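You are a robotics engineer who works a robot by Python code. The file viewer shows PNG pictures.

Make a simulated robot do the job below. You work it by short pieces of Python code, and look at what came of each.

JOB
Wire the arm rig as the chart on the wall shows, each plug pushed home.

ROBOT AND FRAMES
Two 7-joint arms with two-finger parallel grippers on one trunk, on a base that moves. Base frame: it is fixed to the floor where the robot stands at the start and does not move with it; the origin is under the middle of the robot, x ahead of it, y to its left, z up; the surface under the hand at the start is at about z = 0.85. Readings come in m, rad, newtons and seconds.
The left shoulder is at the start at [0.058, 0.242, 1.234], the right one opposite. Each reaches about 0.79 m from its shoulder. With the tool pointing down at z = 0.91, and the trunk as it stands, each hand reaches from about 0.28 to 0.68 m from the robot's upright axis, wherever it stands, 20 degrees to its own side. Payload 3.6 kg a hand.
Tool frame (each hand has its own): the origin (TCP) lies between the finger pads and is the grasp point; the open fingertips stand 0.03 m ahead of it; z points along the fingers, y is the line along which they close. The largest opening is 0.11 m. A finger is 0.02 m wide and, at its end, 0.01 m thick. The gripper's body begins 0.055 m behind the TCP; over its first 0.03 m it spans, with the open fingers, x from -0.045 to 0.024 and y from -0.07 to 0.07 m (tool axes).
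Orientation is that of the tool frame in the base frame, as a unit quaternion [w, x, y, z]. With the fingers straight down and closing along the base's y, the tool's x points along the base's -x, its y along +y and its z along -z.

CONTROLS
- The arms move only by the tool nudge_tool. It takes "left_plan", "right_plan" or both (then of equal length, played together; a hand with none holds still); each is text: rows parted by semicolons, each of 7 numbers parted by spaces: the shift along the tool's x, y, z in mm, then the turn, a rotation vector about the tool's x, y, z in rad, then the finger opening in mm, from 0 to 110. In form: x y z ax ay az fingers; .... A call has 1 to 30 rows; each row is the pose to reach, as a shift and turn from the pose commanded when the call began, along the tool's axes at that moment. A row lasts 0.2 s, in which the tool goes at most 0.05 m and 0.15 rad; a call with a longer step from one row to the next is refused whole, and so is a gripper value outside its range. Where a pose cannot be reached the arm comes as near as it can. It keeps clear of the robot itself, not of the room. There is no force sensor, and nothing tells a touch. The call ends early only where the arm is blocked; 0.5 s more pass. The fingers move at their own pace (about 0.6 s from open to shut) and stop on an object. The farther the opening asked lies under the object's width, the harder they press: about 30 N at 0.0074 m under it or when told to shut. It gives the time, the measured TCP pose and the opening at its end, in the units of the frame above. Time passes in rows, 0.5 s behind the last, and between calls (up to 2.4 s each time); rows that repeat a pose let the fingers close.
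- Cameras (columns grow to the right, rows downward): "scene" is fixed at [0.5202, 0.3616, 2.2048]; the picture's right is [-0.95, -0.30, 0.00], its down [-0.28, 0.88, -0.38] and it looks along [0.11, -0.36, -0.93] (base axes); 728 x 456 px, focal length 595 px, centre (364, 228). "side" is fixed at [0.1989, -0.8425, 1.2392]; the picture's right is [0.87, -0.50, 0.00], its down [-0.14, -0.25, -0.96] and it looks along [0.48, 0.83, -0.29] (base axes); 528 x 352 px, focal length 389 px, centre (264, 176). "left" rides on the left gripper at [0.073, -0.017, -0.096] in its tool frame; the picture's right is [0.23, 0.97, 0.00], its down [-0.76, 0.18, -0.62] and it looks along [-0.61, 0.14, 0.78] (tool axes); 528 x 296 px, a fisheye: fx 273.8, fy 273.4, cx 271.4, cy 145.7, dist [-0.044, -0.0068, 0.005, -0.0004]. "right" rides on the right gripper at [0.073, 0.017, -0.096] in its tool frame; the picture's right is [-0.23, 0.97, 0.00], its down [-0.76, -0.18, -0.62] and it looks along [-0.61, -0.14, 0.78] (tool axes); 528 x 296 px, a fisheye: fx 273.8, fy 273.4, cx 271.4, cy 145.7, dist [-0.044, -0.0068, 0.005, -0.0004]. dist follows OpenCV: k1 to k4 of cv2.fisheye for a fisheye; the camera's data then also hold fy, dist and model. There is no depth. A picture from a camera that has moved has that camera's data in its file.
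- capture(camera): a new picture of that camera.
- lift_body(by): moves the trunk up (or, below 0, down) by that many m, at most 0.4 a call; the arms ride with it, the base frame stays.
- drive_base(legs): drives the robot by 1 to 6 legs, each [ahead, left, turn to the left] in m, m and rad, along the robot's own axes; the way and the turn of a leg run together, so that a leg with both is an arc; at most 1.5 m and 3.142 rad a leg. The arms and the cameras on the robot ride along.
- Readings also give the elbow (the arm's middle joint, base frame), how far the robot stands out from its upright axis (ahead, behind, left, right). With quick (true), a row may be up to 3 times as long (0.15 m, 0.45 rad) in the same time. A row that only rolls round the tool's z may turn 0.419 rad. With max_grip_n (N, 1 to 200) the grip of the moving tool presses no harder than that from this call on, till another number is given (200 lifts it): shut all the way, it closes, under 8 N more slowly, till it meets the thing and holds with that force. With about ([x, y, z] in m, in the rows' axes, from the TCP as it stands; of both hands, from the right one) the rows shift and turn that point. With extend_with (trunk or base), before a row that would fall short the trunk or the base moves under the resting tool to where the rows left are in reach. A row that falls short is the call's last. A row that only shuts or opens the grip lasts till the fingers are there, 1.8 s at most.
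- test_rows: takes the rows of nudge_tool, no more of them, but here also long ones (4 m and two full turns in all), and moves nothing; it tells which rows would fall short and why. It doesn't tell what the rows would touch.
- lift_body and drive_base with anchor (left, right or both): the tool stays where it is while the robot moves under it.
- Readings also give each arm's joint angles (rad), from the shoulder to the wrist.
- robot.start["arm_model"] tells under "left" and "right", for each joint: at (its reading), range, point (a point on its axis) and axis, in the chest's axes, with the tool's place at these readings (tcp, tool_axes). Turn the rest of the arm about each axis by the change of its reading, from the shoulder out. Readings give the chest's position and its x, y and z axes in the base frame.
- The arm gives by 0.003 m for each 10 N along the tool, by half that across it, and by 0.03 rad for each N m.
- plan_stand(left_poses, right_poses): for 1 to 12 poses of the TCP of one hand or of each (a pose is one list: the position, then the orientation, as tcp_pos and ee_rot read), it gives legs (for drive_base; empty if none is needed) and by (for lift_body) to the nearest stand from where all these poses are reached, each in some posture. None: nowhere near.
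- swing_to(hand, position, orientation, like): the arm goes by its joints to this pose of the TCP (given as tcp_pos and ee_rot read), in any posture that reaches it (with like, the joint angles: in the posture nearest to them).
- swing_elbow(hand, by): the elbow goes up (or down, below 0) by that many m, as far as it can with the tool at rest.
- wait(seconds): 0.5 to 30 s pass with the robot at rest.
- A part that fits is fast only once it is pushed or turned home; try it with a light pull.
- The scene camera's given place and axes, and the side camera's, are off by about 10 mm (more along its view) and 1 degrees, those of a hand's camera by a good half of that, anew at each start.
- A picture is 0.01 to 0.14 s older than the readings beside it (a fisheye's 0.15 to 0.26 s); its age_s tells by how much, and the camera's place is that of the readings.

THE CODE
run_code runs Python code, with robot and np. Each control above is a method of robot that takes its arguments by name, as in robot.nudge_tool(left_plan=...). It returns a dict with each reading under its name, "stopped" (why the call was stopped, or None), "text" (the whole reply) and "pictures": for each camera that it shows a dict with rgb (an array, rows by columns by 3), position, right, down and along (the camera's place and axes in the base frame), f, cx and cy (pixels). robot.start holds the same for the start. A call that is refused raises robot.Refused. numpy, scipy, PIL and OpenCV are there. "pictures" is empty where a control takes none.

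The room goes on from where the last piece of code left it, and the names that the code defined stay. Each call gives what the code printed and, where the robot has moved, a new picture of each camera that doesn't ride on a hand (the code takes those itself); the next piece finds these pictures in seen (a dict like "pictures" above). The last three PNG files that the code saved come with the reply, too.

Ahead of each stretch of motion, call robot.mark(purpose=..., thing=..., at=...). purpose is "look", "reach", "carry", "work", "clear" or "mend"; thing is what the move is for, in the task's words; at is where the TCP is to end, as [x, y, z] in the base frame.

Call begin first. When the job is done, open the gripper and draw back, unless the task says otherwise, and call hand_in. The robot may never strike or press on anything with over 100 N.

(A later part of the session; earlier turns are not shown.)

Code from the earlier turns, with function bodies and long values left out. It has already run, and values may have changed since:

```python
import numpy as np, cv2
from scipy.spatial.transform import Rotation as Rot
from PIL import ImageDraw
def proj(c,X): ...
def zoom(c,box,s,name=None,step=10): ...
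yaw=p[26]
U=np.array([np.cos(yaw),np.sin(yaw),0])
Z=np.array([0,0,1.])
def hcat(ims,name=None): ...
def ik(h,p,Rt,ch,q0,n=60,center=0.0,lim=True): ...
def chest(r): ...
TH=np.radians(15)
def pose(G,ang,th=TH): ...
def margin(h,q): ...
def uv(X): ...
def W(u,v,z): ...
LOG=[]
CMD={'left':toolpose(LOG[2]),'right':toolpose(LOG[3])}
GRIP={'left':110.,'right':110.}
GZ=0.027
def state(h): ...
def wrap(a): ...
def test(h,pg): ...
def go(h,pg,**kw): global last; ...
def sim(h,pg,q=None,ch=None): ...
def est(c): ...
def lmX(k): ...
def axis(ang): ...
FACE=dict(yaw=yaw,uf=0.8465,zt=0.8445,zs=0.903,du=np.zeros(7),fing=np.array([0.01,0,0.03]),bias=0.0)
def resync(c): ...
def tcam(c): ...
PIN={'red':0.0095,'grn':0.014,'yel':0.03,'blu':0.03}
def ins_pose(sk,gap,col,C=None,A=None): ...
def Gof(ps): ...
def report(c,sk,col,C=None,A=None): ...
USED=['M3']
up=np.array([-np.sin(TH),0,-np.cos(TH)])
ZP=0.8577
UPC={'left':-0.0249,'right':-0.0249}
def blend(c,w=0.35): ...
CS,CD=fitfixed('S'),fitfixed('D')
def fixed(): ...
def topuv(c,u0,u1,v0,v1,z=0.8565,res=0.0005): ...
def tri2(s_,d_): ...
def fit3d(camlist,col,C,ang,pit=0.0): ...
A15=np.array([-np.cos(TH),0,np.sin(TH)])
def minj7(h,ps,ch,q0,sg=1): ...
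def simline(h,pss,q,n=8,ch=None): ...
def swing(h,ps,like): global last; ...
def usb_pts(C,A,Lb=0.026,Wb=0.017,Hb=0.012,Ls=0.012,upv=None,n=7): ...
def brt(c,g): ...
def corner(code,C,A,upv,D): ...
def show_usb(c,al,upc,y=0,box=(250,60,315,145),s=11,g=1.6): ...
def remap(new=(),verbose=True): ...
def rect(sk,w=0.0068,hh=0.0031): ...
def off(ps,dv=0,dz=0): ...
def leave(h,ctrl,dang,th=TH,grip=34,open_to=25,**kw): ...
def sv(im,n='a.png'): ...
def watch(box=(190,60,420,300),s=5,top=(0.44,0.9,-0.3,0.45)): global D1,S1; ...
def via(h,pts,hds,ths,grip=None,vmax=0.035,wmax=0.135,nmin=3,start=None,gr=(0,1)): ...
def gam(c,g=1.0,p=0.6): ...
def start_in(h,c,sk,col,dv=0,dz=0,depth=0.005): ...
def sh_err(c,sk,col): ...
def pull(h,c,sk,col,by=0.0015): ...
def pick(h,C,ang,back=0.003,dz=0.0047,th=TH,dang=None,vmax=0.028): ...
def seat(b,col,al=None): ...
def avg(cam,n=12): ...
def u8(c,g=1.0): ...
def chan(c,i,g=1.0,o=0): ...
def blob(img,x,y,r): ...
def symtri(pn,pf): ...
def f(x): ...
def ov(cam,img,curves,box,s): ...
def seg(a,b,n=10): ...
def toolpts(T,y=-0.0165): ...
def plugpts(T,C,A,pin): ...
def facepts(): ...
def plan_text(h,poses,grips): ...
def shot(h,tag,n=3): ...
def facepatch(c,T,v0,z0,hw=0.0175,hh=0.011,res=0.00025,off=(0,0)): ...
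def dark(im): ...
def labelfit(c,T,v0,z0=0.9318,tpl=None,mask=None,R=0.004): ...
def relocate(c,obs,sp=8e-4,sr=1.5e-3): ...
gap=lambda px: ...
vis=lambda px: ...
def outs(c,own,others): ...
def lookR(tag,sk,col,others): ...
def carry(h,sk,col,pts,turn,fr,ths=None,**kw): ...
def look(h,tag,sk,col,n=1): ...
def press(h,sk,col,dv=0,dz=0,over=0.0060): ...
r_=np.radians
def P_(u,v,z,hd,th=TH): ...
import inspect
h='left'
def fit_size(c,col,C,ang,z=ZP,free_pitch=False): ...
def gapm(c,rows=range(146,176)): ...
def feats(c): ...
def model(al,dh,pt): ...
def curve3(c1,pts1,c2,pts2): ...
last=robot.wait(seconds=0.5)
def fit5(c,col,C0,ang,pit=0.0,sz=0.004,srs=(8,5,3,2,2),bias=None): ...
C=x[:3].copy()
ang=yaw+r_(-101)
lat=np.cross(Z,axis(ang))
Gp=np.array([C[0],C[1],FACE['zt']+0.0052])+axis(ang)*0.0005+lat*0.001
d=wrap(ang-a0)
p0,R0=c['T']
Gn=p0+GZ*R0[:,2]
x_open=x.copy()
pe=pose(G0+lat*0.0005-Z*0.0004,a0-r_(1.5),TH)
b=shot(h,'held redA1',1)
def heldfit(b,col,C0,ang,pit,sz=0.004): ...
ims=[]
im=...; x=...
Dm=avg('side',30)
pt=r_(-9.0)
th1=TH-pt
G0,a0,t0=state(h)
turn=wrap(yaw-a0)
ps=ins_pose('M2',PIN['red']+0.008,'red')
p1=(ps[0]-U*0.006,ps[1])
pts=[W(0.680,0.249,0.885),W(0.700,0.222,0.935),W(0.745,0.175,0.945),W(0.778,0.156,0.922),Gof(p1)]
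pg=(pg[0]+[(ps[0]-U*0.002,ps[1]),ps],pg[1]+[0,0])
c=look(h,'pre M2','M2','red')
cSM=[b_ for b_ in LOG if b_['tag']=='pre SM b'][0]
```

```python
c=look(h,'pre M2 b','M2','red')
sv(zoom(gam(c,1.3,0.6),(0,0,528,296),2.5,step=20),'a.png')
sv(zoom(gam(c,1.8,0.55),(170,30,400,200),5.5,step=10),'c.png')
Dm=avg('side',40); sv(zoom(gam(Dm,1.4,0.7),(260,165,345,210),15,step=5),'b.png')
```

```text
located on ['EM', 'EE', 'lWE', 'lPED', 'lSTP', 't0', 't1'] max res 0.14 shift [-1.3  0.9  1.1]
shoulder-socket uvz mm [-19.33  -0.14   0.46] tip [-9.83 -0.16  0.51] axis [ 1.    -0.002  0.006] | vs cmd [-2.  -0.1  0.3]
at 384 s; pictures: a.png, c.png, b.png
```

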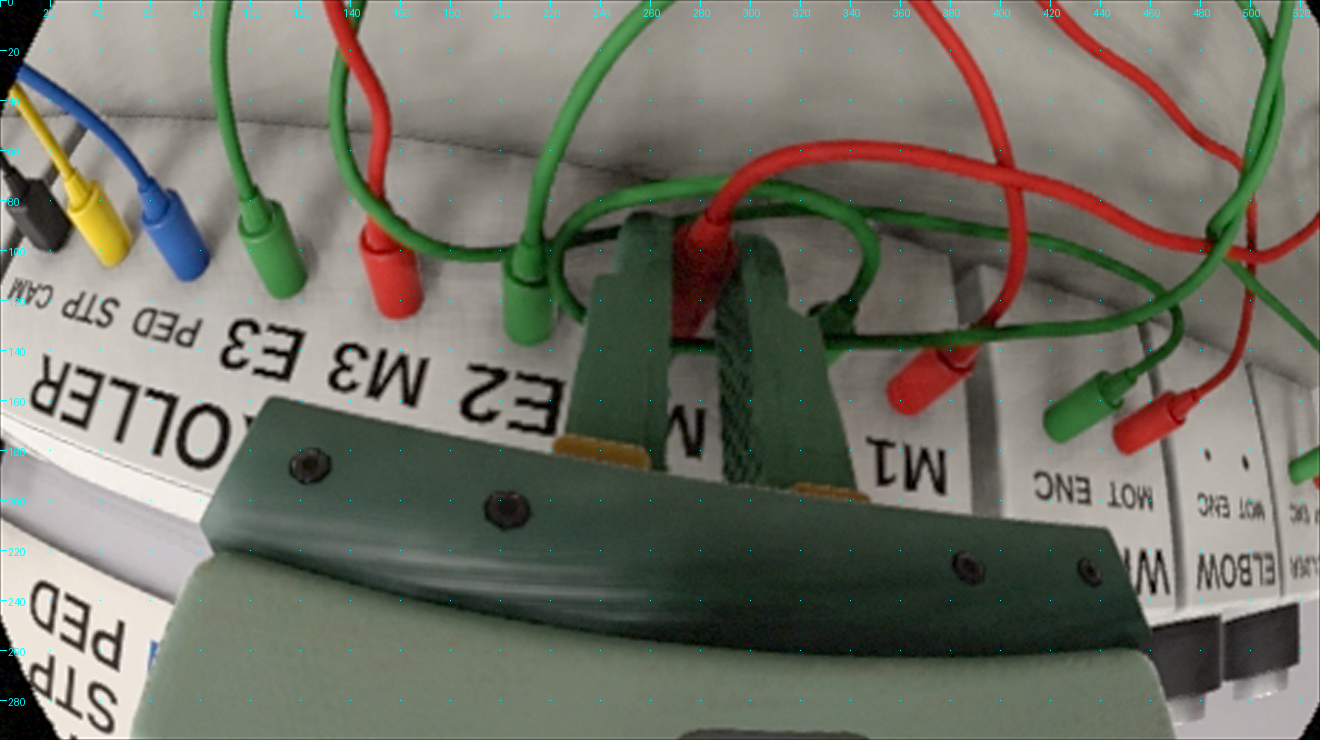

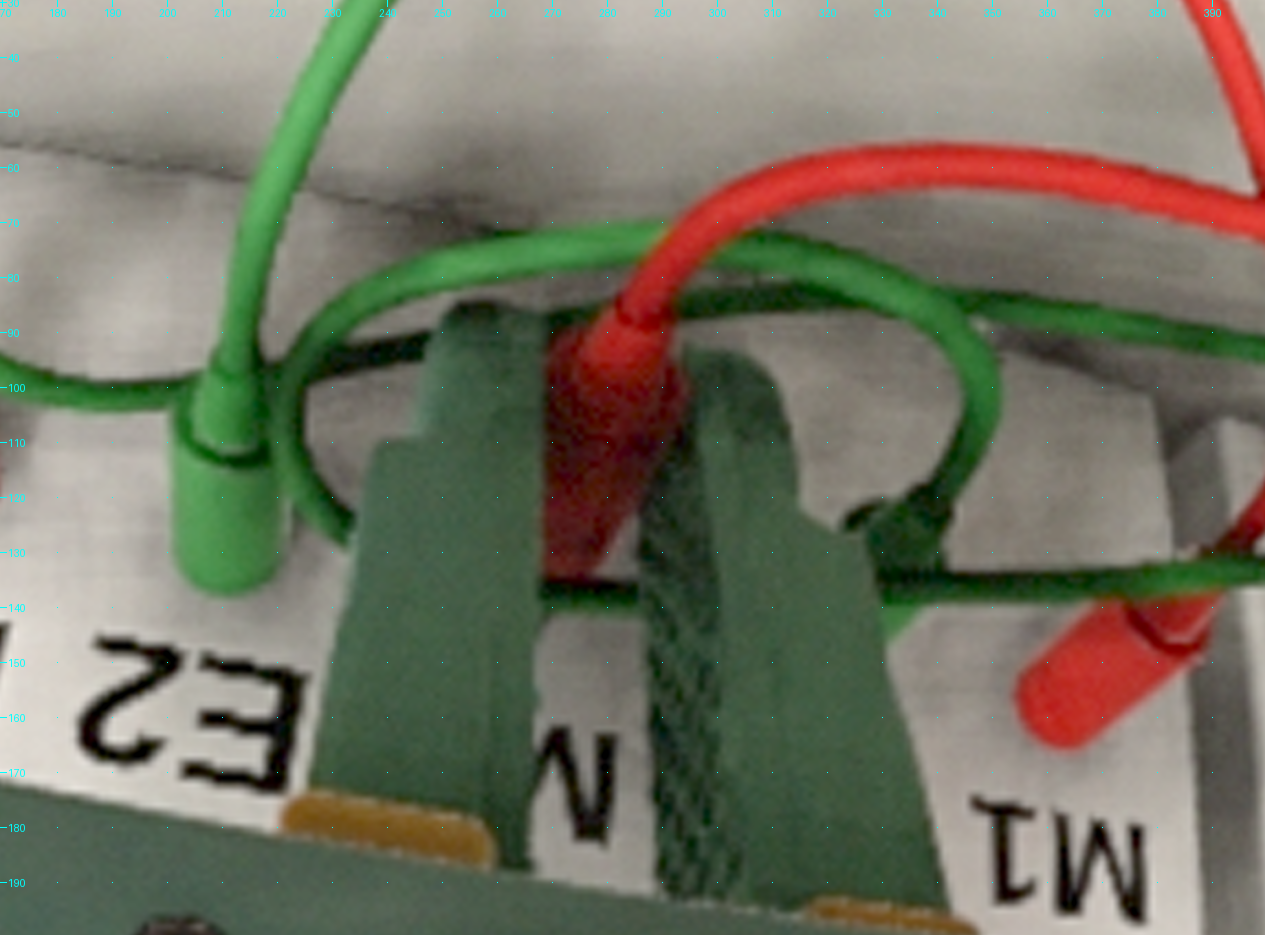

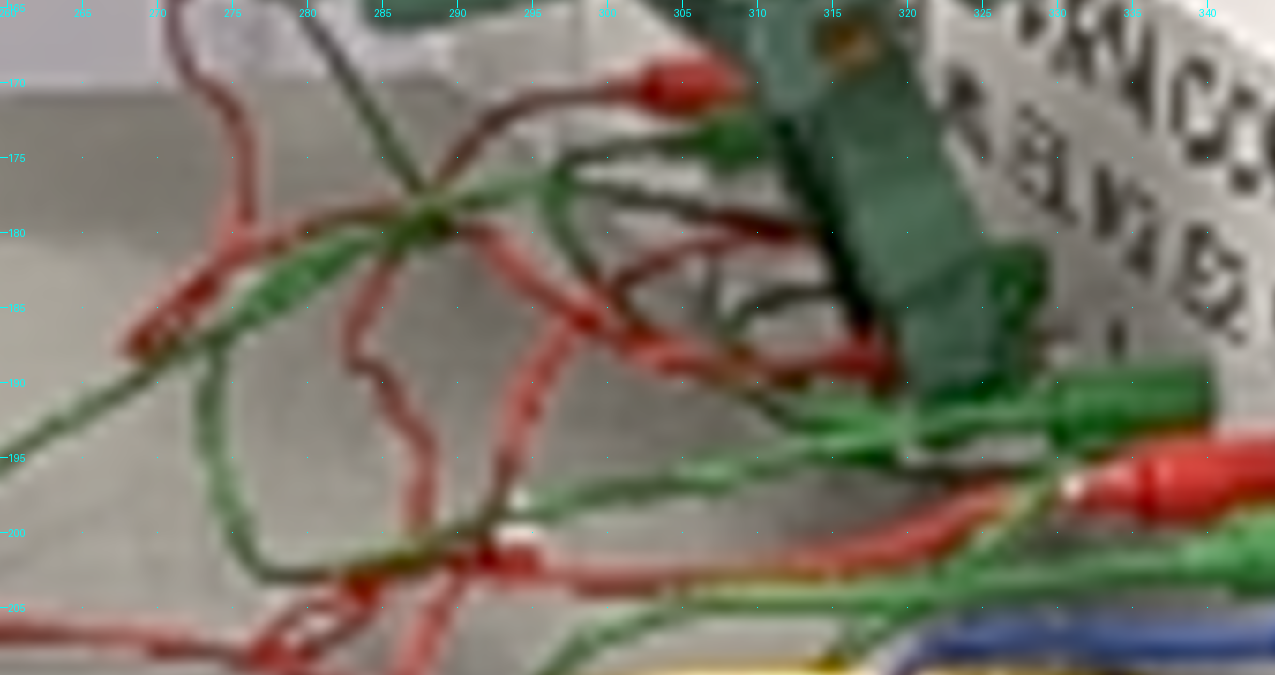

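```python
cavg=dict(c); cavg['rgb']=np.mean([robot.capture(camera='left')['pictures']['left']['rgb'] for _ in range(16)],0)
def ring_pts(cam,T,Cc,A,s,r,n=60):
    pp,Rr=T; e1=np.array([0,1.,0]); e2=np.cross(A,e1); t=np.linspace(0,2*np.pi,n)
    return proj(cam,(pp+(Cc+A*s+r*(np.cos(t)[:,None]*e1+np.sin(t)[:,None]*e2))@Rr.T))
def draw(cc,hyp,g=2.2,box=(258,72,302,146),s=12):
    im=zoom(gam(cc,g,0.55),box,s,step=5); d=ImageDraw.Draw(im)
    al,dh,p_=hyp; A=A15*np.cos(r_(-p_))+up*np.sin(r_(-p_)); Cc=A15*al*1e-3+up*(UPC['left']+dh*1e-3)
    for s_,r,col in [(-0.0245,0.0026,(0,255,255)),(-0.0137,0.0063,(255,255,0)),(0.0133,0.0064,(0,255,255))]:
        for q in ring_pts(est(cc),cc['T'],Cc,A,s_,r,40): u_,v_=(q[0]-box[0])*s+(s-1)/2,(q[1]-box[1])*s+(s-1)/2; d.ellipse([u_-1,v_-1,u_+1,v_+1],fill=col)
    return im
sv(hcat([draw(cSM,(9.2,0,0),1.2),draw(b,(10.7,1.2,6.1),1.4),draw(cavg,(10.7,1.2,4.3),3.0)]),'a.png')
pp,Rr=c['T']
for al,dh,p_ in [(9.1,1.8,9),(10.7,1.2,4.3)]:
    A=A15*np.cos(r_(-p_))+up*np.sin(r_(-p_)); Cc=A15*al*1e-3+up*(UPC['left']+dh*1e-3)
    X=np.array([pp+Rr@(Cc+A*s_) for s_ in (-0.0253,0.0133,0.0228)]); print((al,dh,p_),proj(CD,X).round(2).tolist(),'tip',(uv(X[2]-lmX('M2'))*1e3).round(2))
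print('socket',proj(CD,np.array([lmX('M2'),lmX('E2'),lmX('E2')-U*0.0266,lmX('M3'),lmX('M3')-U*0.0266])).round(2).tolist())
sv(zoom(gam(Dm,1.8,0.7),(310,178,345,200),32,step=2),'b.png')
```

```text
(9.1, 1.8, 9) [[313.77, 188.28], [327.39, 187.27], [330.7, 187.03]] tip [-9.83 -0.16  0.51]
(10.7, 1.2, 4.3) [[314.35, 189.1], [327.98, 186.96], [331.3, 186.44]] tip [-8.24 -0.16  2.05]
socket [[334.08, 186.95], [339.91, 191.3], [330.37, 191.99], [346.09, 195.89], [336.27, 196.63]]
at 384 s; pictures: a.png, b.png
```

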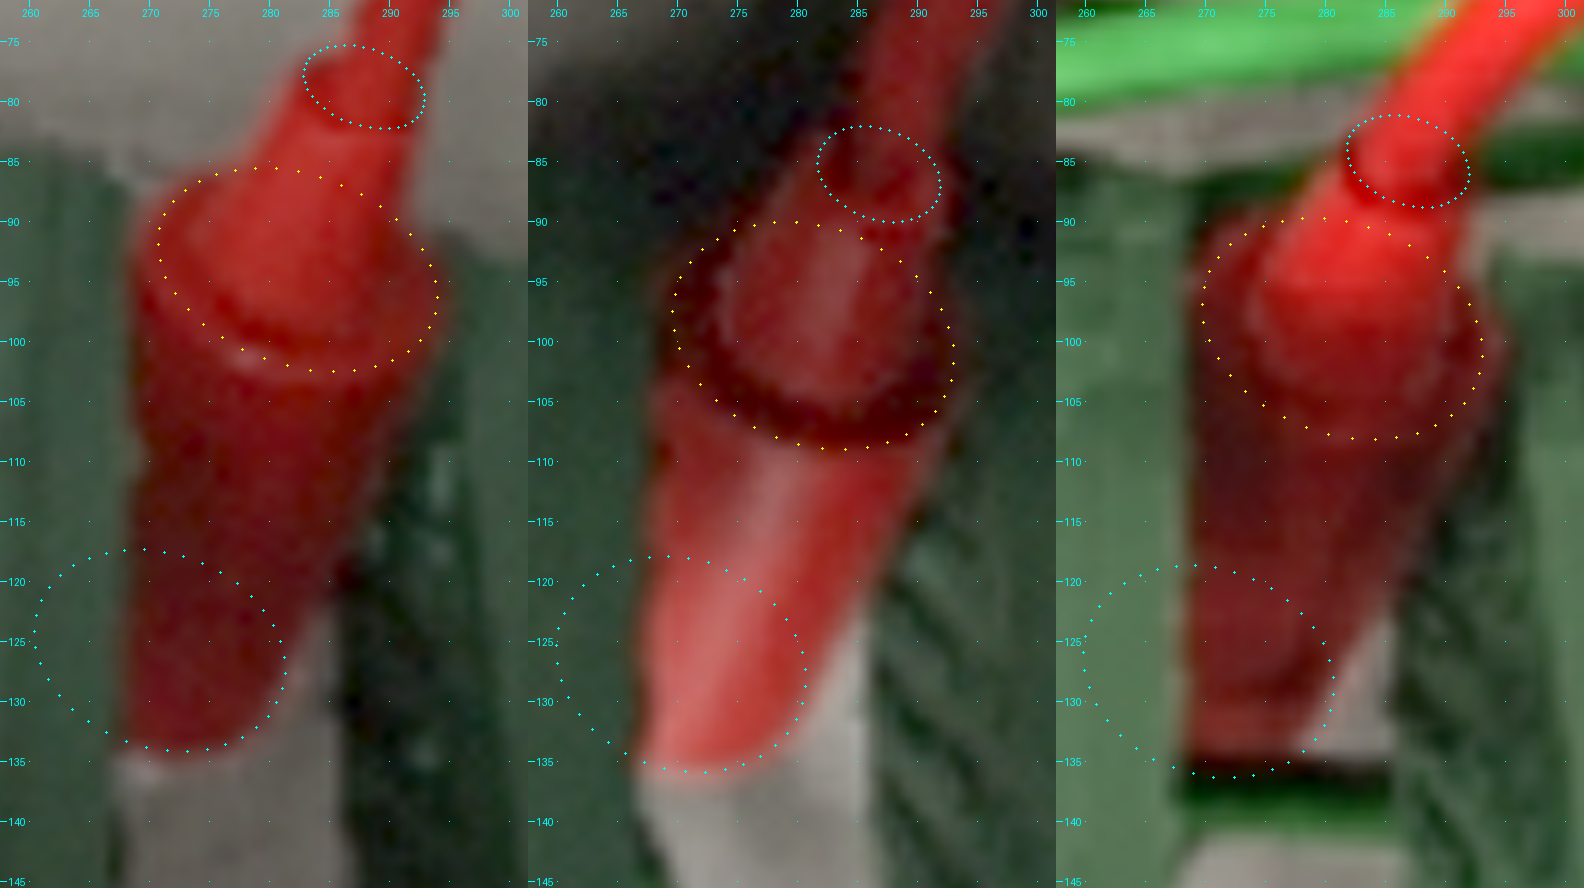

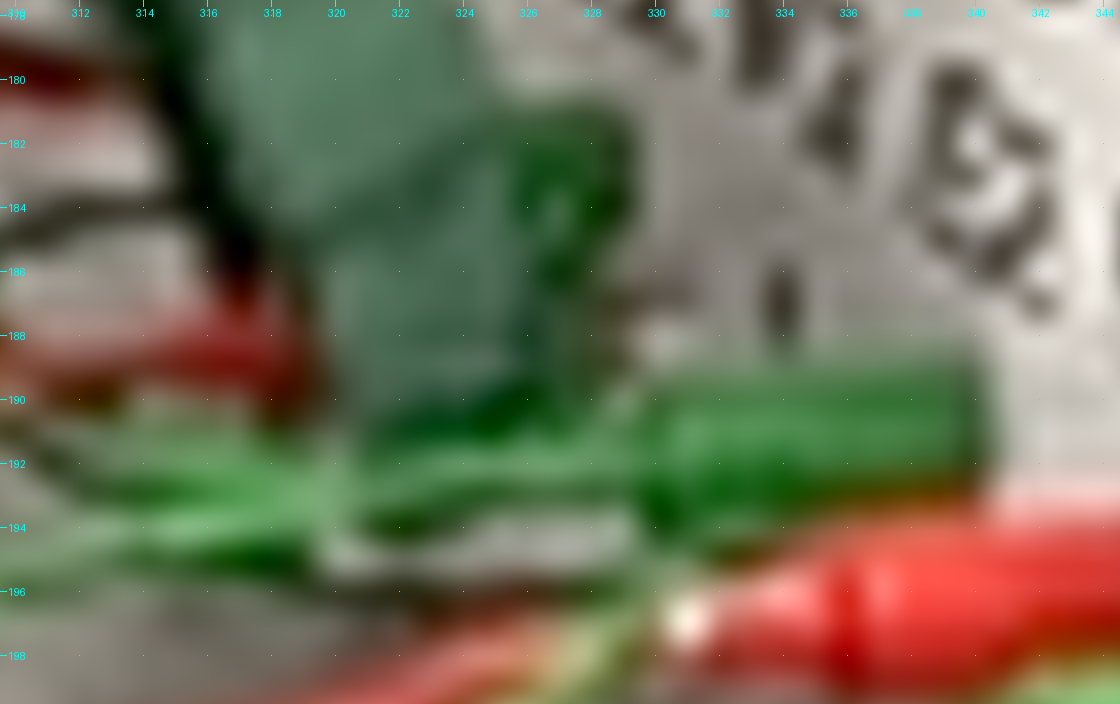

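```python
pt=r_(-5.8); HA=A15*np.cos(pt)+up*np.sin(pt); HC=A15*0.0103+up*(UPC[h]+0.00135)
report(c,'M2','red')
c=start_in(h,c,'M2','red',dv=0.0003,dz=-0.0002,depth=0.005)
print({k:v.round(2) for k,v in c['rlm'].items()})
cavg=dict(c); cavg['rgb']=np.mean([robot.capture(camera='left')['pictures']['left']['rgb'] for _ in range(8)],0)
sv(hcat([zoom(gam(cavg,2.0,0.55),(190,40,370,190),5,step=10),draw(cavg,(10.3,1.35,5.8),3.0,s=10)]),'a.png')
Dm=avg('side',30); sv(zoom(gam(Dm,1.8,0.7),(310,178,345,200),32,step=2),'b.png')
```

```text
shoulder-socket uvz mm [-18.1   -0.14   0.95] tip [-8.62 -0.16  1.53] axis [ 0.998 -0.002  0.062] | vs cmd [-2.  -0.1  0.3]
t 385.6 stopped None err uvz mm [-0.6  0.   0.6] grip 0.0126 q [1.45, 0.108, -1.616, 1.218, 1.492, -1.527, 1.648]
located on ['EM', 'EE', 'lM3', 'lE3', 'lPED', 'lSTP', 't1', 't2'] max res 0.16 shift [-0.9  0.8  0.4]
shoulder-socket uvz mm [-6.15  0.02  0.69] tip [ 3.35 -0.02  0.63] axis [ 1.    -0.004 -0.007] | vs cmd [-1.5 -0.2  1.1]
{'EM': array([-0.06,  0.02]), 'EE': array([-0.02,  0.03]), 'lM3': array([0.16, 0.  ]), 'lE3': array([-0.04, -0.06]), 'lPED': array([-0.07, -0.04]), 'lSTP': array([-0.07, -0.1 ]), 't1': array([-0.04, -0.  ]), 't2': array([0.06, 0.16])}
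at 386 s; pictures: scene, side, a.png, b.png
```

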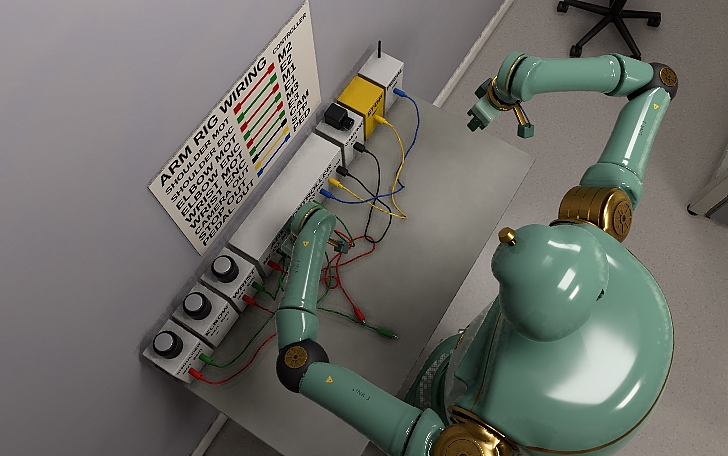

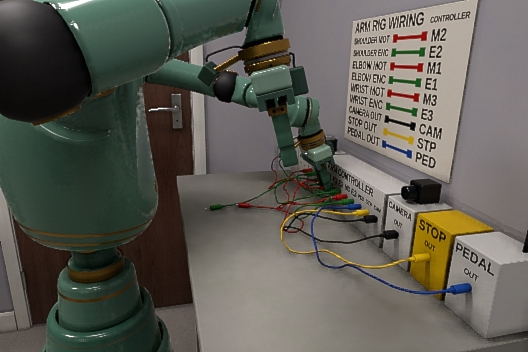

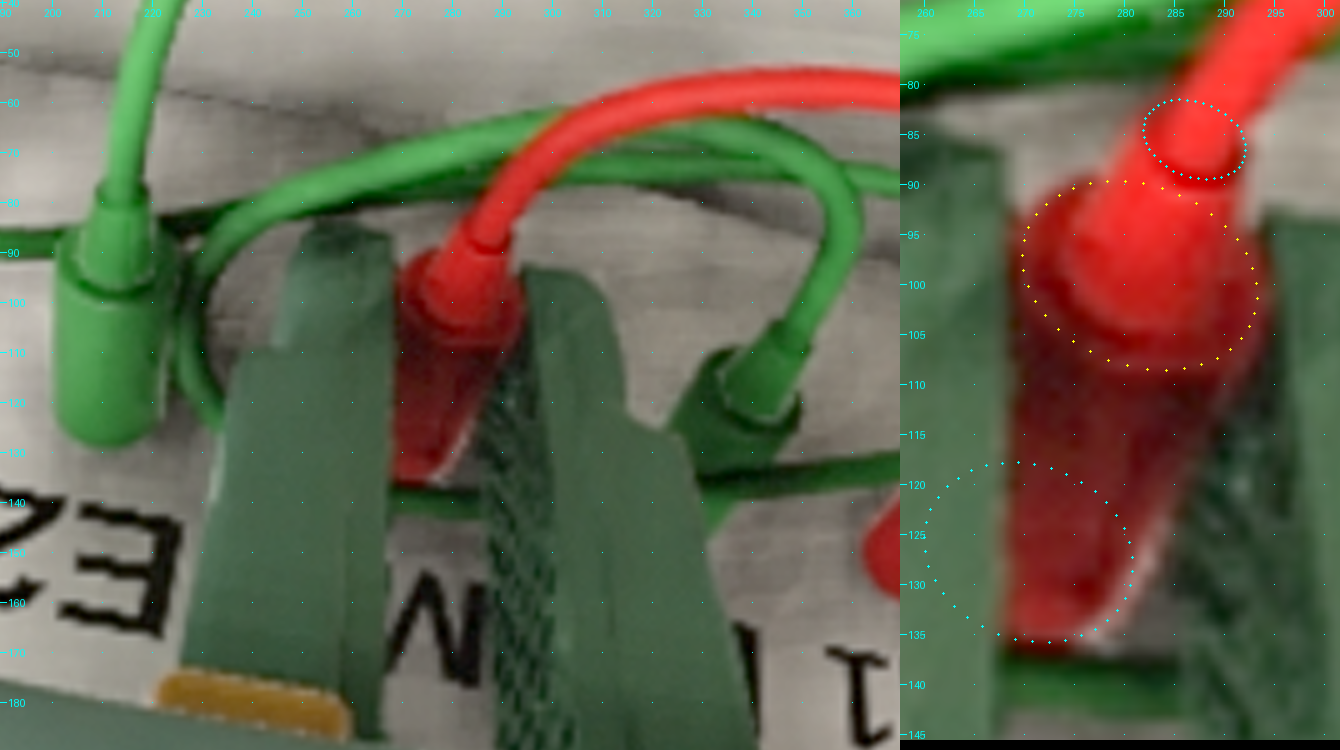

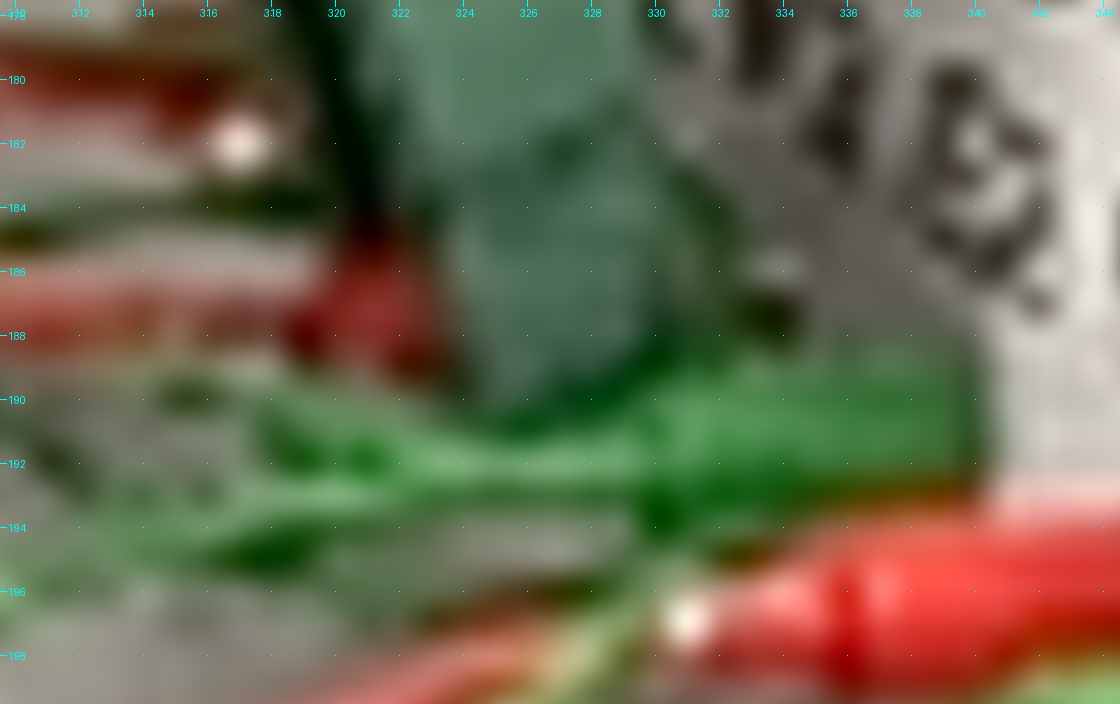

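```python
c1=press(h,'M2','red',dv=0.0002,dz=0.0)
e=sh_err(c1,'M2','red')[0]
def avgh(c,n=8):
    d=dict(c); d['rgb']=np.mean([robot.capture(camera='left')['pictures']['left']['rgb'] for _ in range(n)],0); return d
ims=[zoom(gam(avgh(c1),2.0,0.55),(190,40,370,190),4,step=10)]
print(proj(est(c1),np.array([lmX(k)+Z*0.0066 for k in ('E2','M2','E1')])).round(2))
if abs(e)<1.0:
    c2=pull(h,c1,'M2','red'); ims.append(zoom(gam(avgh(c2),2.0,0.55),(190,40,370,190),4,step=10))
sv(hcat(ims),'c.png')
Dm=avg('side',30); sv(zoom(gam(Dm,1.6,0.7),(255,165,350,210),14,step=5),'b.png')
S=avg('scene',12); sv(topuv(dict(S,rgb=S['rgb'].astype(np.uint8)),0.46,0.9,0.0,0.56,res=0.0005),'a.png')
```

```text
t 386.7 stopped None err uvz mm [-5.8 -0.4  0.7] grip 0.0126 q [1.447, 0.093, -1.604, 1.168, 1.506, -1.52, 1.604]
located on ['EM', 'EE', 'lM3', 'lE3', 'lPED', 'lSTP', 't1', 't2'] max res 0.08 shift [0.  0.4 0.2]
shoulder-socket uvz mm [0.17 0.07 0.62] tip [9.67 0.02 0.46] axis [ 1.    -0.005 -0.017] | vs cmd [-5.4  0.   1.1]
[[208.98 123.12]
 [269.53 134.71]
 [326.76 146.02]]
t 387.3 stopped None err uvz mm [ 1.  -0.5  0.4] grip 0.0126 q [1.449, 0.103, -1.609, 1.197, 1.489, -1.522, 1.63]
located on ['EM', 'EE', 'lM3', 'lE3', 'lPED', 'lSTP', 't1', 't2'] max res 0.08 shift [ 0.2 -0.2  0.2]
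shoulder-socket uvz mm [0.3  0.09 0.58] tip [9.8  0.06 0.53] axis [ 1.    -0.003 -0.006] | vs cmd [1.4 0.  0.7]
at 387 s; pictures: scene, side, c.png, b.png, a.png
```

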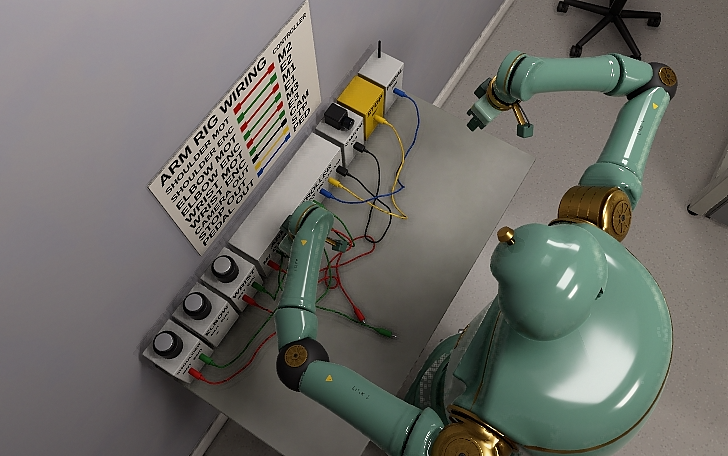

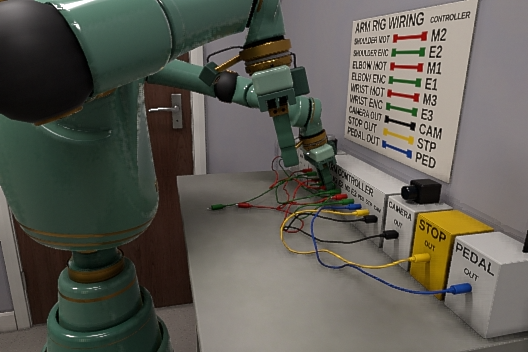

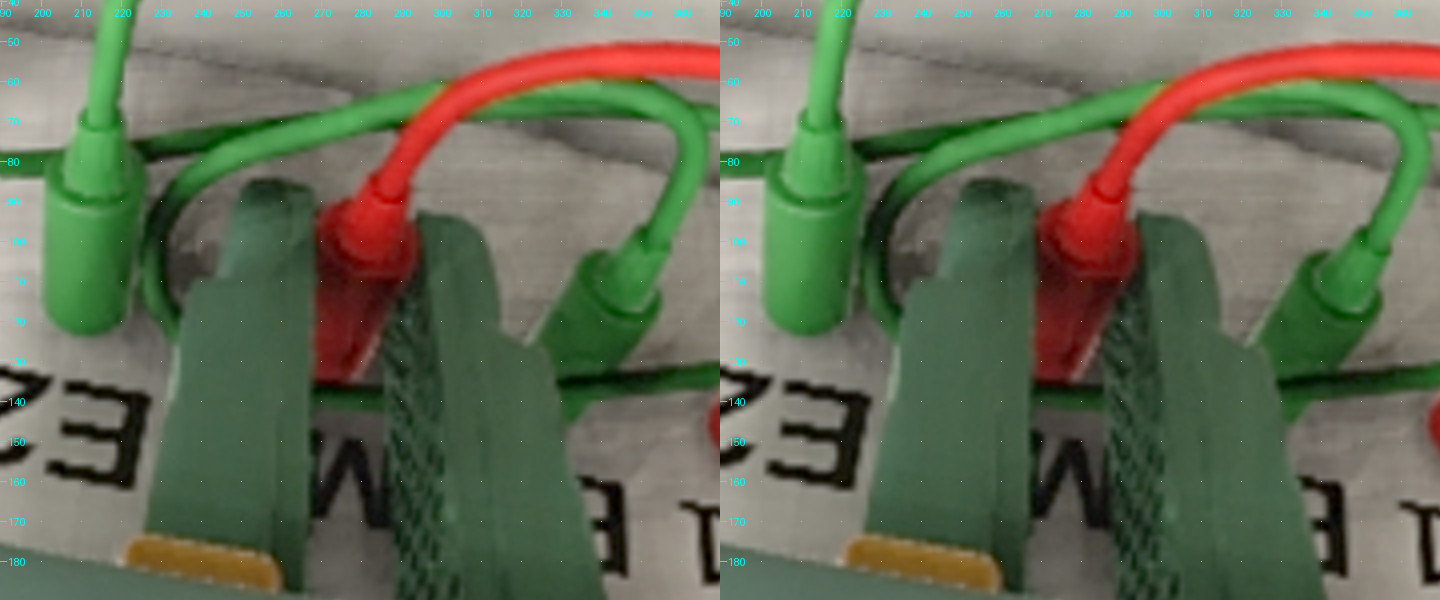

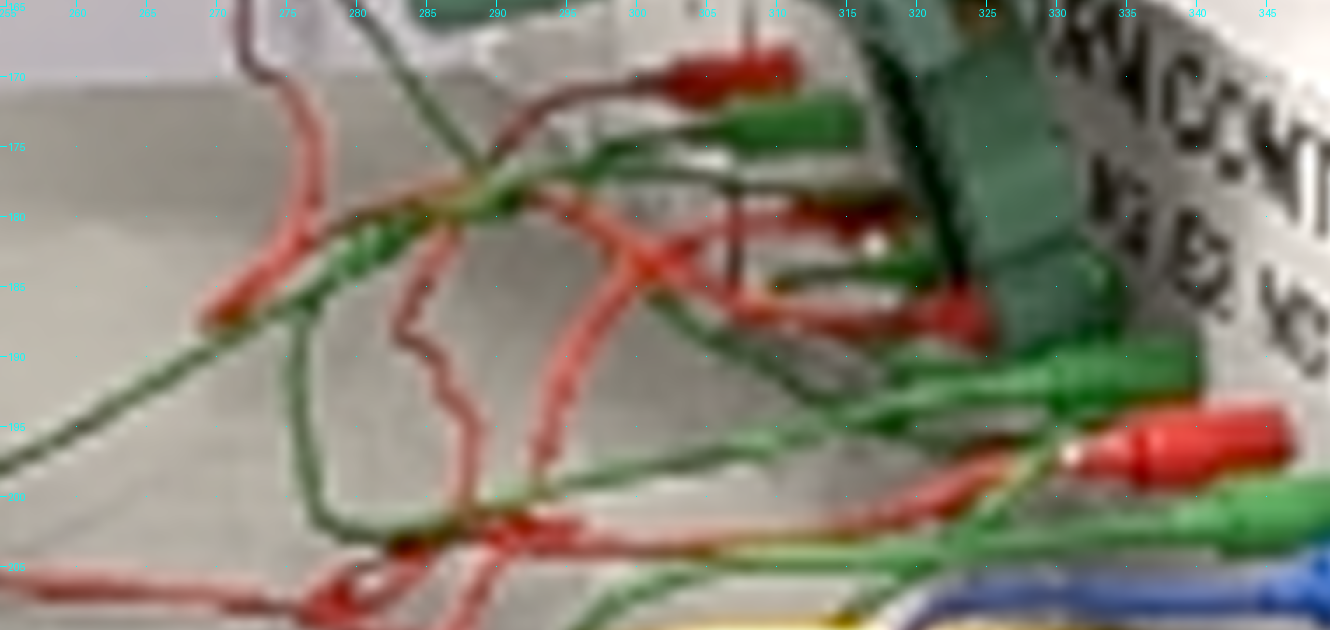

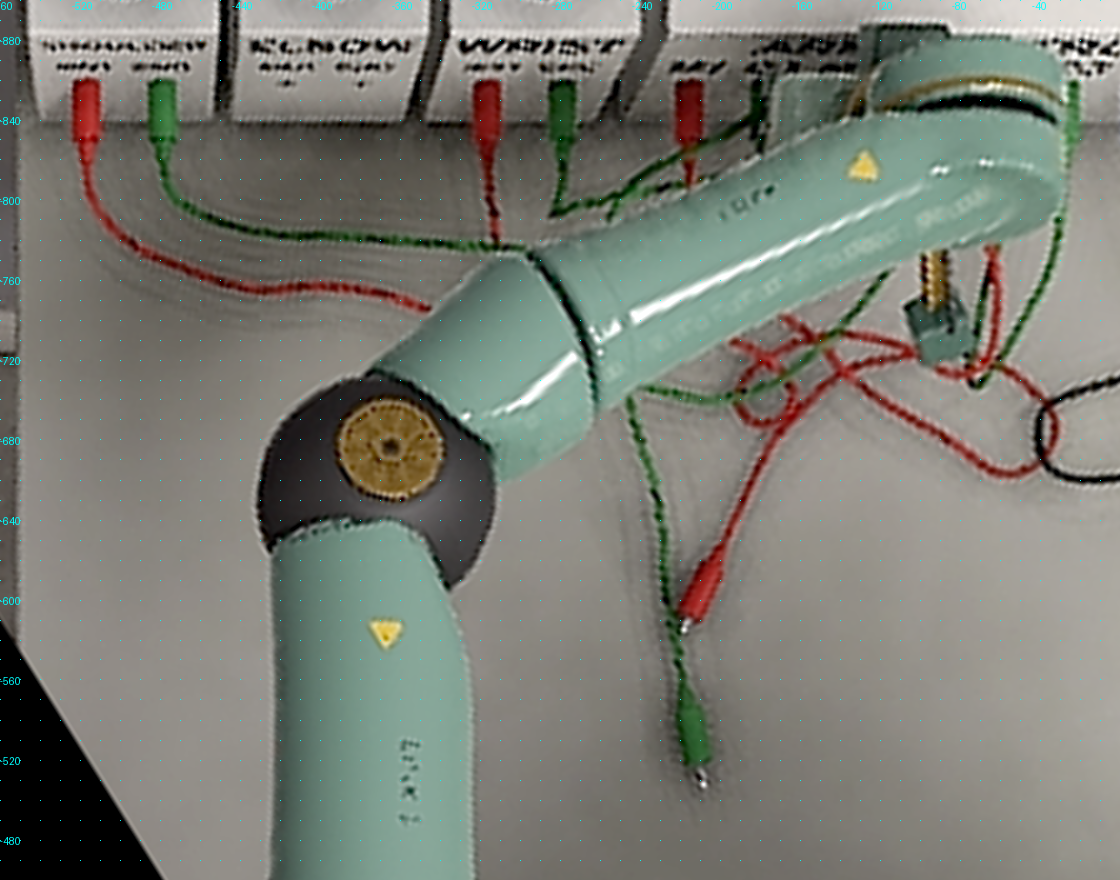

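```python
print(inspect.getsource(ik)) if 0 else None
for j in robot.start['arm_model']['left']['joints'] if 'joints' in robot.start['arm_model']['left'] else []: print(j['range'])
print(robot.start['arm_model']['left'].keys() if isinstance(robot.start['arm_model']['left'],dict) else '')
ch=chest(last)
HA0,HC0=HA,HC; HA=A15; HC=A15*0.0095+up*UPC['left']
best=[]
for q0 in ([1.4,0.45,-1.5,2.1,-1.1,1.9,2.4],[1.2,0.3,-1.5,2.0,-1.3,1.9,2.4],[1.9,0.3,-1.9,2.0,-1.3,1.7,2.4]):
    q,e,el=ik('left',*P_(0.555,0.213,1.07,190),ch,np.array(q0),n=100,center=0.2); print(q.round(2),round(e,4),margin('left',q).round(2))
q,e,el=ik('left',*P_(0.555,0.213,1.07,190),ch,np.array([1.4,0.45,-1.5,2.1,-1.1,1.9,2.4]),n=100,center=0.2); qS=q.copy()
for tg in [P_(0.54,0.212,0.93,190),P_(0.535,0.211,0.855,190),P_(0.57,0.27,0.96,150),P_(0.66,0.37,1.0,80),P_(0.76,0.39,0.98,20),ins_pose('EE',0.02,'grn'),ins_pose('EE',-0.006,'grn'),P_(0.76,0.36,1.02,20),P_(0.66,0.26,1.02,100),P_(0.604,0.21,0.855,153),P_(0.63,0.28,0.98,120),P_(0.70,0.38,1.02,60),ins_pose('EM',0.02,'red'),ins_pose('EM',-0.006,'red')]:
    q=simline('left',[tg],q); print('    margins',margin('left',q).round(2))
HA,HC=HA0,HC0
```

```text
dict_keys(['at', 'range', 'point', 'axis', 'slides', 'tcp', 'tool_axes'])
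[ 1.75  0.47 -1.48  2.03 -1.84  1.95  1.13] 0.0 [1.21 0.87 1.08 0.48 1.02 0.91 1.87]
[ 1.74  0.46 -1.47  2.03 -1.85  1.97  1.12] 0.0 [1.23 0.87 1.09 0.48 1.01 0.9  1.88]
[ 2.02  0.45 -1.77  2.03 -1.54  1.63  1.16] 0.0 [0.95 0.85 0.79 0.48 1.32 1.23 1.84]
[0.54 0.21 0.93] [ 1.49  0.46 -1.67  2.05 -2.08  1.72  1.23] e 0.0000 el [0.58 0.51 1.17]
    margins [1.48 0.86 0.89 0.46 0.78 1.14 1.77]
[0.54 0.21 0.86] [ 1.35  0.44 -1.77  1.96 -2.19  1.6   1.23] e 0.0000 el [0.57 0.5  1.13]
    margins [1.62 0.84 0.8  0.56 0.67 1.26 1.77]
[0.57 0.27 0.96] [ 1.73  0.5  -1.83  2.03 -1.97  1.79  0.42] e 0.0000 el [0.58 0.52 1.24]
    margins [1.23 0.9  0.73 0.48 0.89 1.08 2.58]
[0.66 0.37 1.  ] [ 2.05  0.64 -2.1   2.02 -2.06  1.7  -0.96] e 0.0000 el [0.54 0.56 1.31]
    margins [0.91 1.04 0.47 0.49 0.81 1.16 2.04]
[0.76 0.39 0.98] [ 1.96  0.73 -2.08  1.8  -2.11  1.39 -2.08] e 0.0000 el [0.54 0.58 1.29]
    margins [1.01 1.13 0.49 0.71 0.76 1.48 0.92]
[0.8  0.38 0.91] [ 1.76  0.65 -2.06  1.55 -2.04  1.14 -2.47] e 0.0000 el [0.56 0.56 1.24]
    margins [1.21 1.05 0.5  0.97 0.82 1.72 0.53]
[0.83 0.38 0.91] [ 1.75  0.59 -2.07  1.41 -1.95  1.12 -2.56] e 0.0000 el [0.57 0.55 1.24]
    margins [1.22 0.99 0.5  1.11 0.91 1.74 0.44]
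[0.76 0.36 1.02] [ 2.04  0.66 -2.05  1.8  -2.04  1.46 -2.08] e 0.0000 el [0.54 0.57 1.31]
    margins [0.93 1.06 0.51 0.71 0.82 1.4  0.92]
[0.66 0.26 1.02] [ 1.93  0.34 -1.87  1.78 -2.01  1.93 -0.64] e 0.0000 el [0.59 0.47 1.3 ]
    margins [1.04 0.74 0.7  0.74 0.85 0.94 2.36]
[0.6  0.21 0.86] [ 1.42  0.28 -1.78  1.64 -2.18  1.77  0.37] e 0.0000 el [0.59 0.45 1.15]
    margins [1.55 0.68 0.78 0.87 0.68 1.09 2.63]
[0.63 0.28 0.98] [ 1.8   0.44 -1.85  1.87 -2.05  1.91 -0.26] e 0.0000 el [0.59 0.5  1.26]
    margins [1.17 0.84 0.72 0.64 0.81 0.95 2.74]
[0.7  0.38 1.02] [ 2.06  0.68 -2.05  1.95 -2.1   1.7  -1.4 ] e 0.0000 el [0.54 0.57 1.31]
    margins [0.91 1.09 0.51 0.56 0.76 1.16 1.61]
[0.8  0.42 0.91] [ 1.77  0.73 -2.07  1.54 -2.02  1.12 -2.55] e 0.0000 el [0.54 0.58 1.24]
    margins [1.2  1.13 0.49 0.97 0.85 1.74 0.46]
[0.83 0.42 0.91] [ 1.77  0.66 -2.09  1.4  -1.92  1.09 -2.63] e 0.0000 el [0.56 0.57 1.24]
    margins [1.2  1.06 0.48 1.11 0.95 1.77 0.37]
at 387 s; pictures: none, as the robot has not moved
```

```python
USED.append('M2')
G0,a0,t0=state(h); ps0=(CMD[h][0]+U*0.001,CMD[h][1])
bk=-U*np.sin(r_(30))+Z*np.cos(r_(30))
g0=GRIP[h]; GRIP[h]=20
ps,gs=via(h,[G0+bk*0.02,G0+bk*0.055,W(0.73,0.18,1.04),W(0.645,0.22,1.09)],[0,0,r_(-5),r_(-15)],[t0,t0,TH+0.03,TH],grip=24,gr=(0.5,0.9),vmax=0.032); GRIP[h]=g0
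pg=([ps0,ps0]+ps,[g0,20]+gs)
print([tuple(float(x) for x in uv(Gof(p)).round(3)) for p in pg[0]]); sim(h,pg)
robot.mark(purpose='clear',thing='red plug in M2',at=[float(x) for x in pg[0][-1][0]])
go(h,pg)
c=shot(h,'after M2',1)
sv(zoom(gam(c,1.2,0.7),(0,0,528,296),2.5,step=20),'c.png')
Dm=avg('side',20); sv(zoom(gam(Dm,1.5,0.7),(255,155,360,215),12,step=5),'b.png')
S=avg('scene',12); sv(topuv(dict(S,rgb=S['rgb'].astype(np.uint8)),0.46,0.9,0.0,0.56,res=0.0005),'a.png')
```

```text
[(0.824, 0.155, 0.907), (0.824, 0.155, 0.907), (0.819, 0.155, 0.914), (0.808, 0.154, 0.933), (0.792, 0.155, 0.959), (0.776, 0.16, 0.985), (0.759, 0.167, 1.008), (0.74, 0.175, 1.03), (0.719, 0.185, 1.05), (0.695, 0.196, 1.065), (0.67, 0.208, 1.078), (0.651, 0.217, 1.087), (0.645, 0.22, 1.09)]
sim end q [ 1.85  0.51 -1.51  2.11  2.12 -1.89  1.95] min margin 0.40 err 0.0000 elbow [0.57 0.52 1.28]
t 390.4 stopped None err uvz mm [-0.1  1.2  0.2] grip 0.0244 q [1.876, 0.517, -1.541, 2.114, 2.112, -1.848, 1.927]
located on ['EM', 'EE', 'lM3', 't2', 't3', 't6'] max res 0.22 shift [0.1 0.9 0.1]
at 390 s; pictures: scene, side, c.png, b.png, a.png
```

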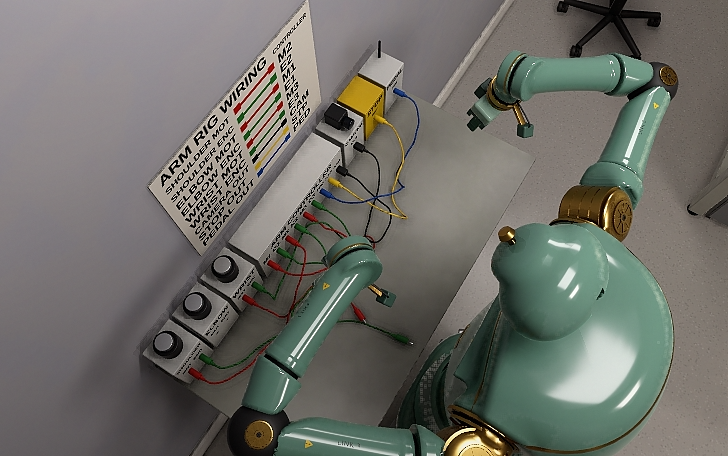

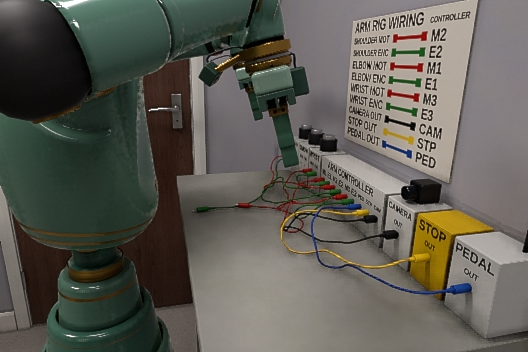

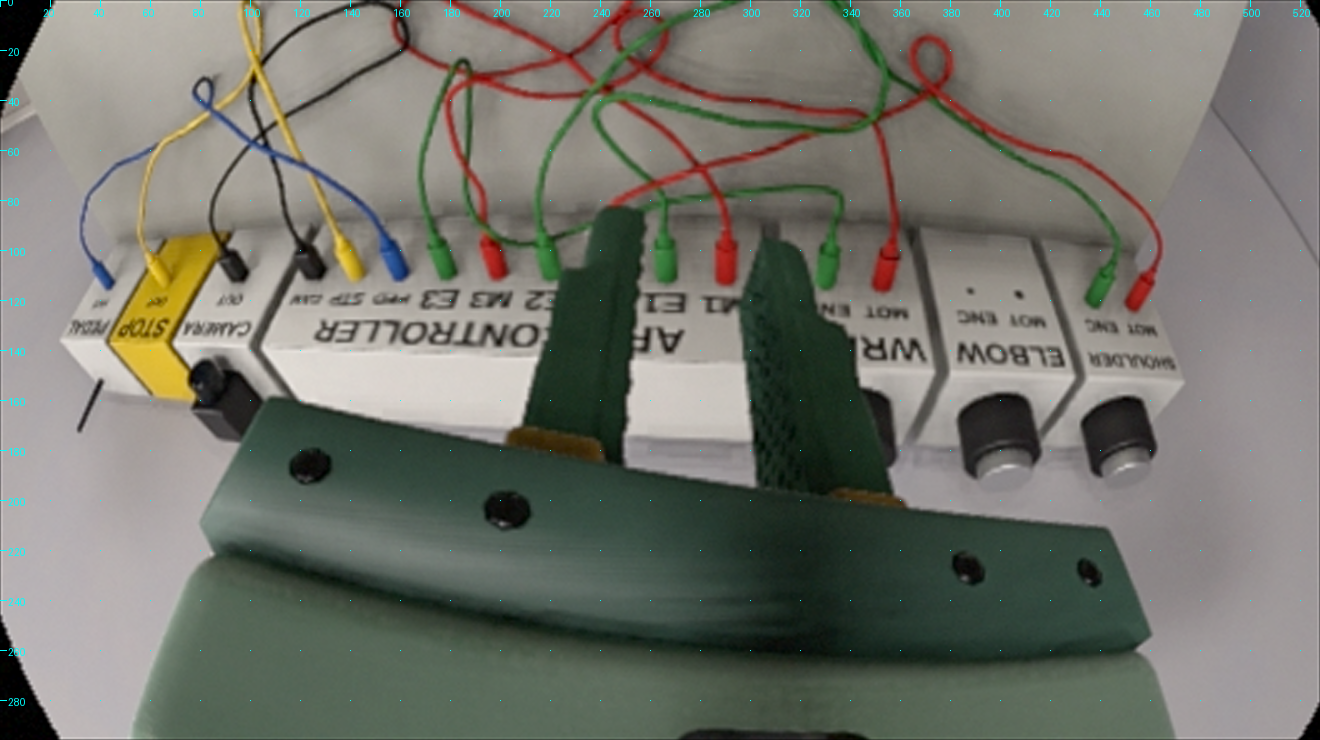

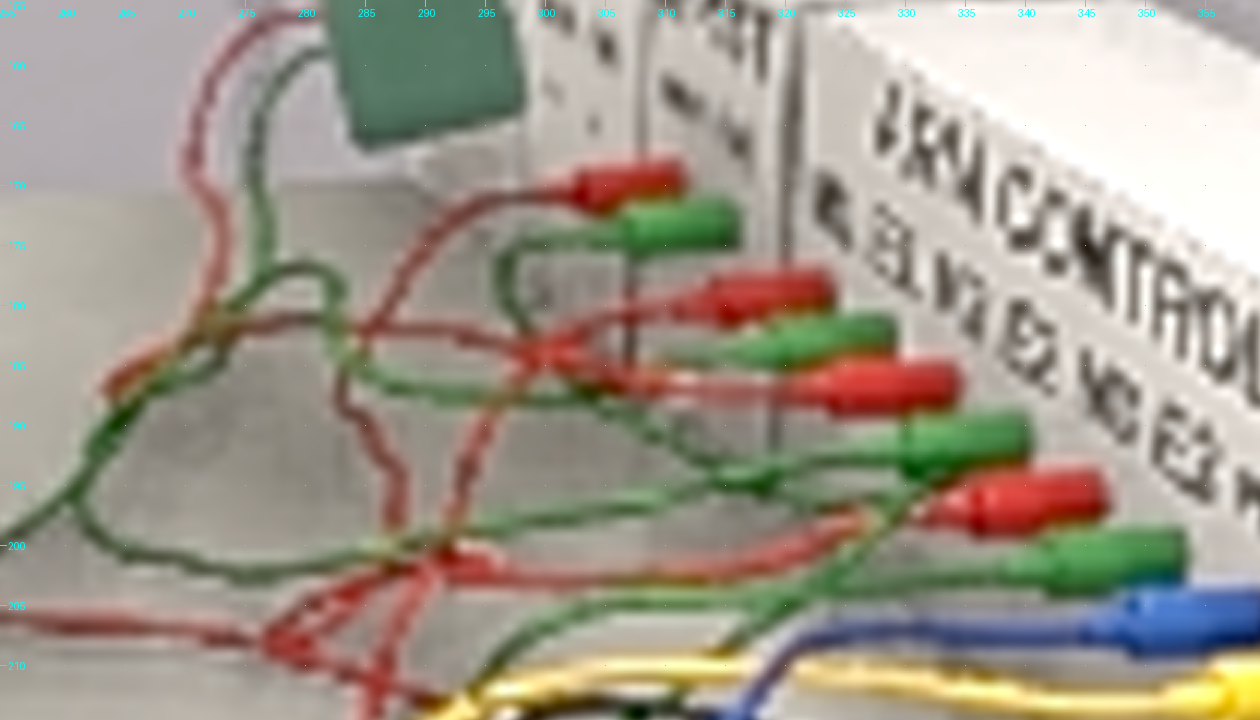

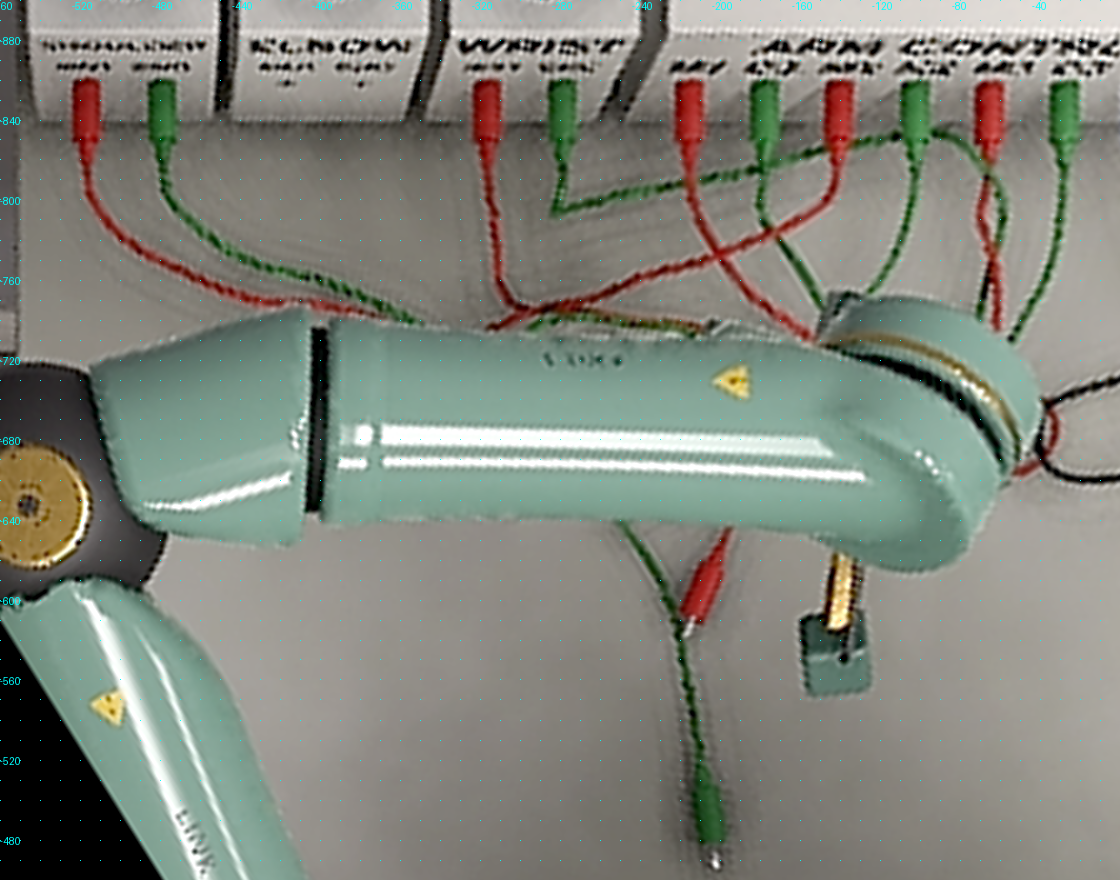

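```python
C=W(0.493,0.206,ZP); ang=yaw+r_(188)
ps=P_(0.53,0.212,1.07,188)
q,e,el=ik('left',*ps,chest(last),qS.copy(),n=100,center=0.2); print(q.round(2),e)
robot.mark(purpose='reach',thing='green plug',at=[float(x) for x in pose(C,ang)[0]])
swing(h,ps,q)
c=shot(h,'swung',1)
sv(zoom(gam(c,1.2,0.7),(0,0,528,296),2.5,step=20),'c.png')
S=avg('scene',12); sv(topuv(dict(S,rgb=S['rgb'].astype(np.uint8)),0.42,0.9,-0.05,0.56,res=0.0005),'a.png')
```

```text
[ 1.74  0.46 -1.47  2.11 -1.84  1.94  1.18] 2.1445074652969012e-16
swing 395.2 None [1.6 0.1 0.1] [1.742, 0.461, -1.468, 2.112, -1.831, 1.941, 1.187]
at 395 s; pictures: scene, side, c.png, a.png
```

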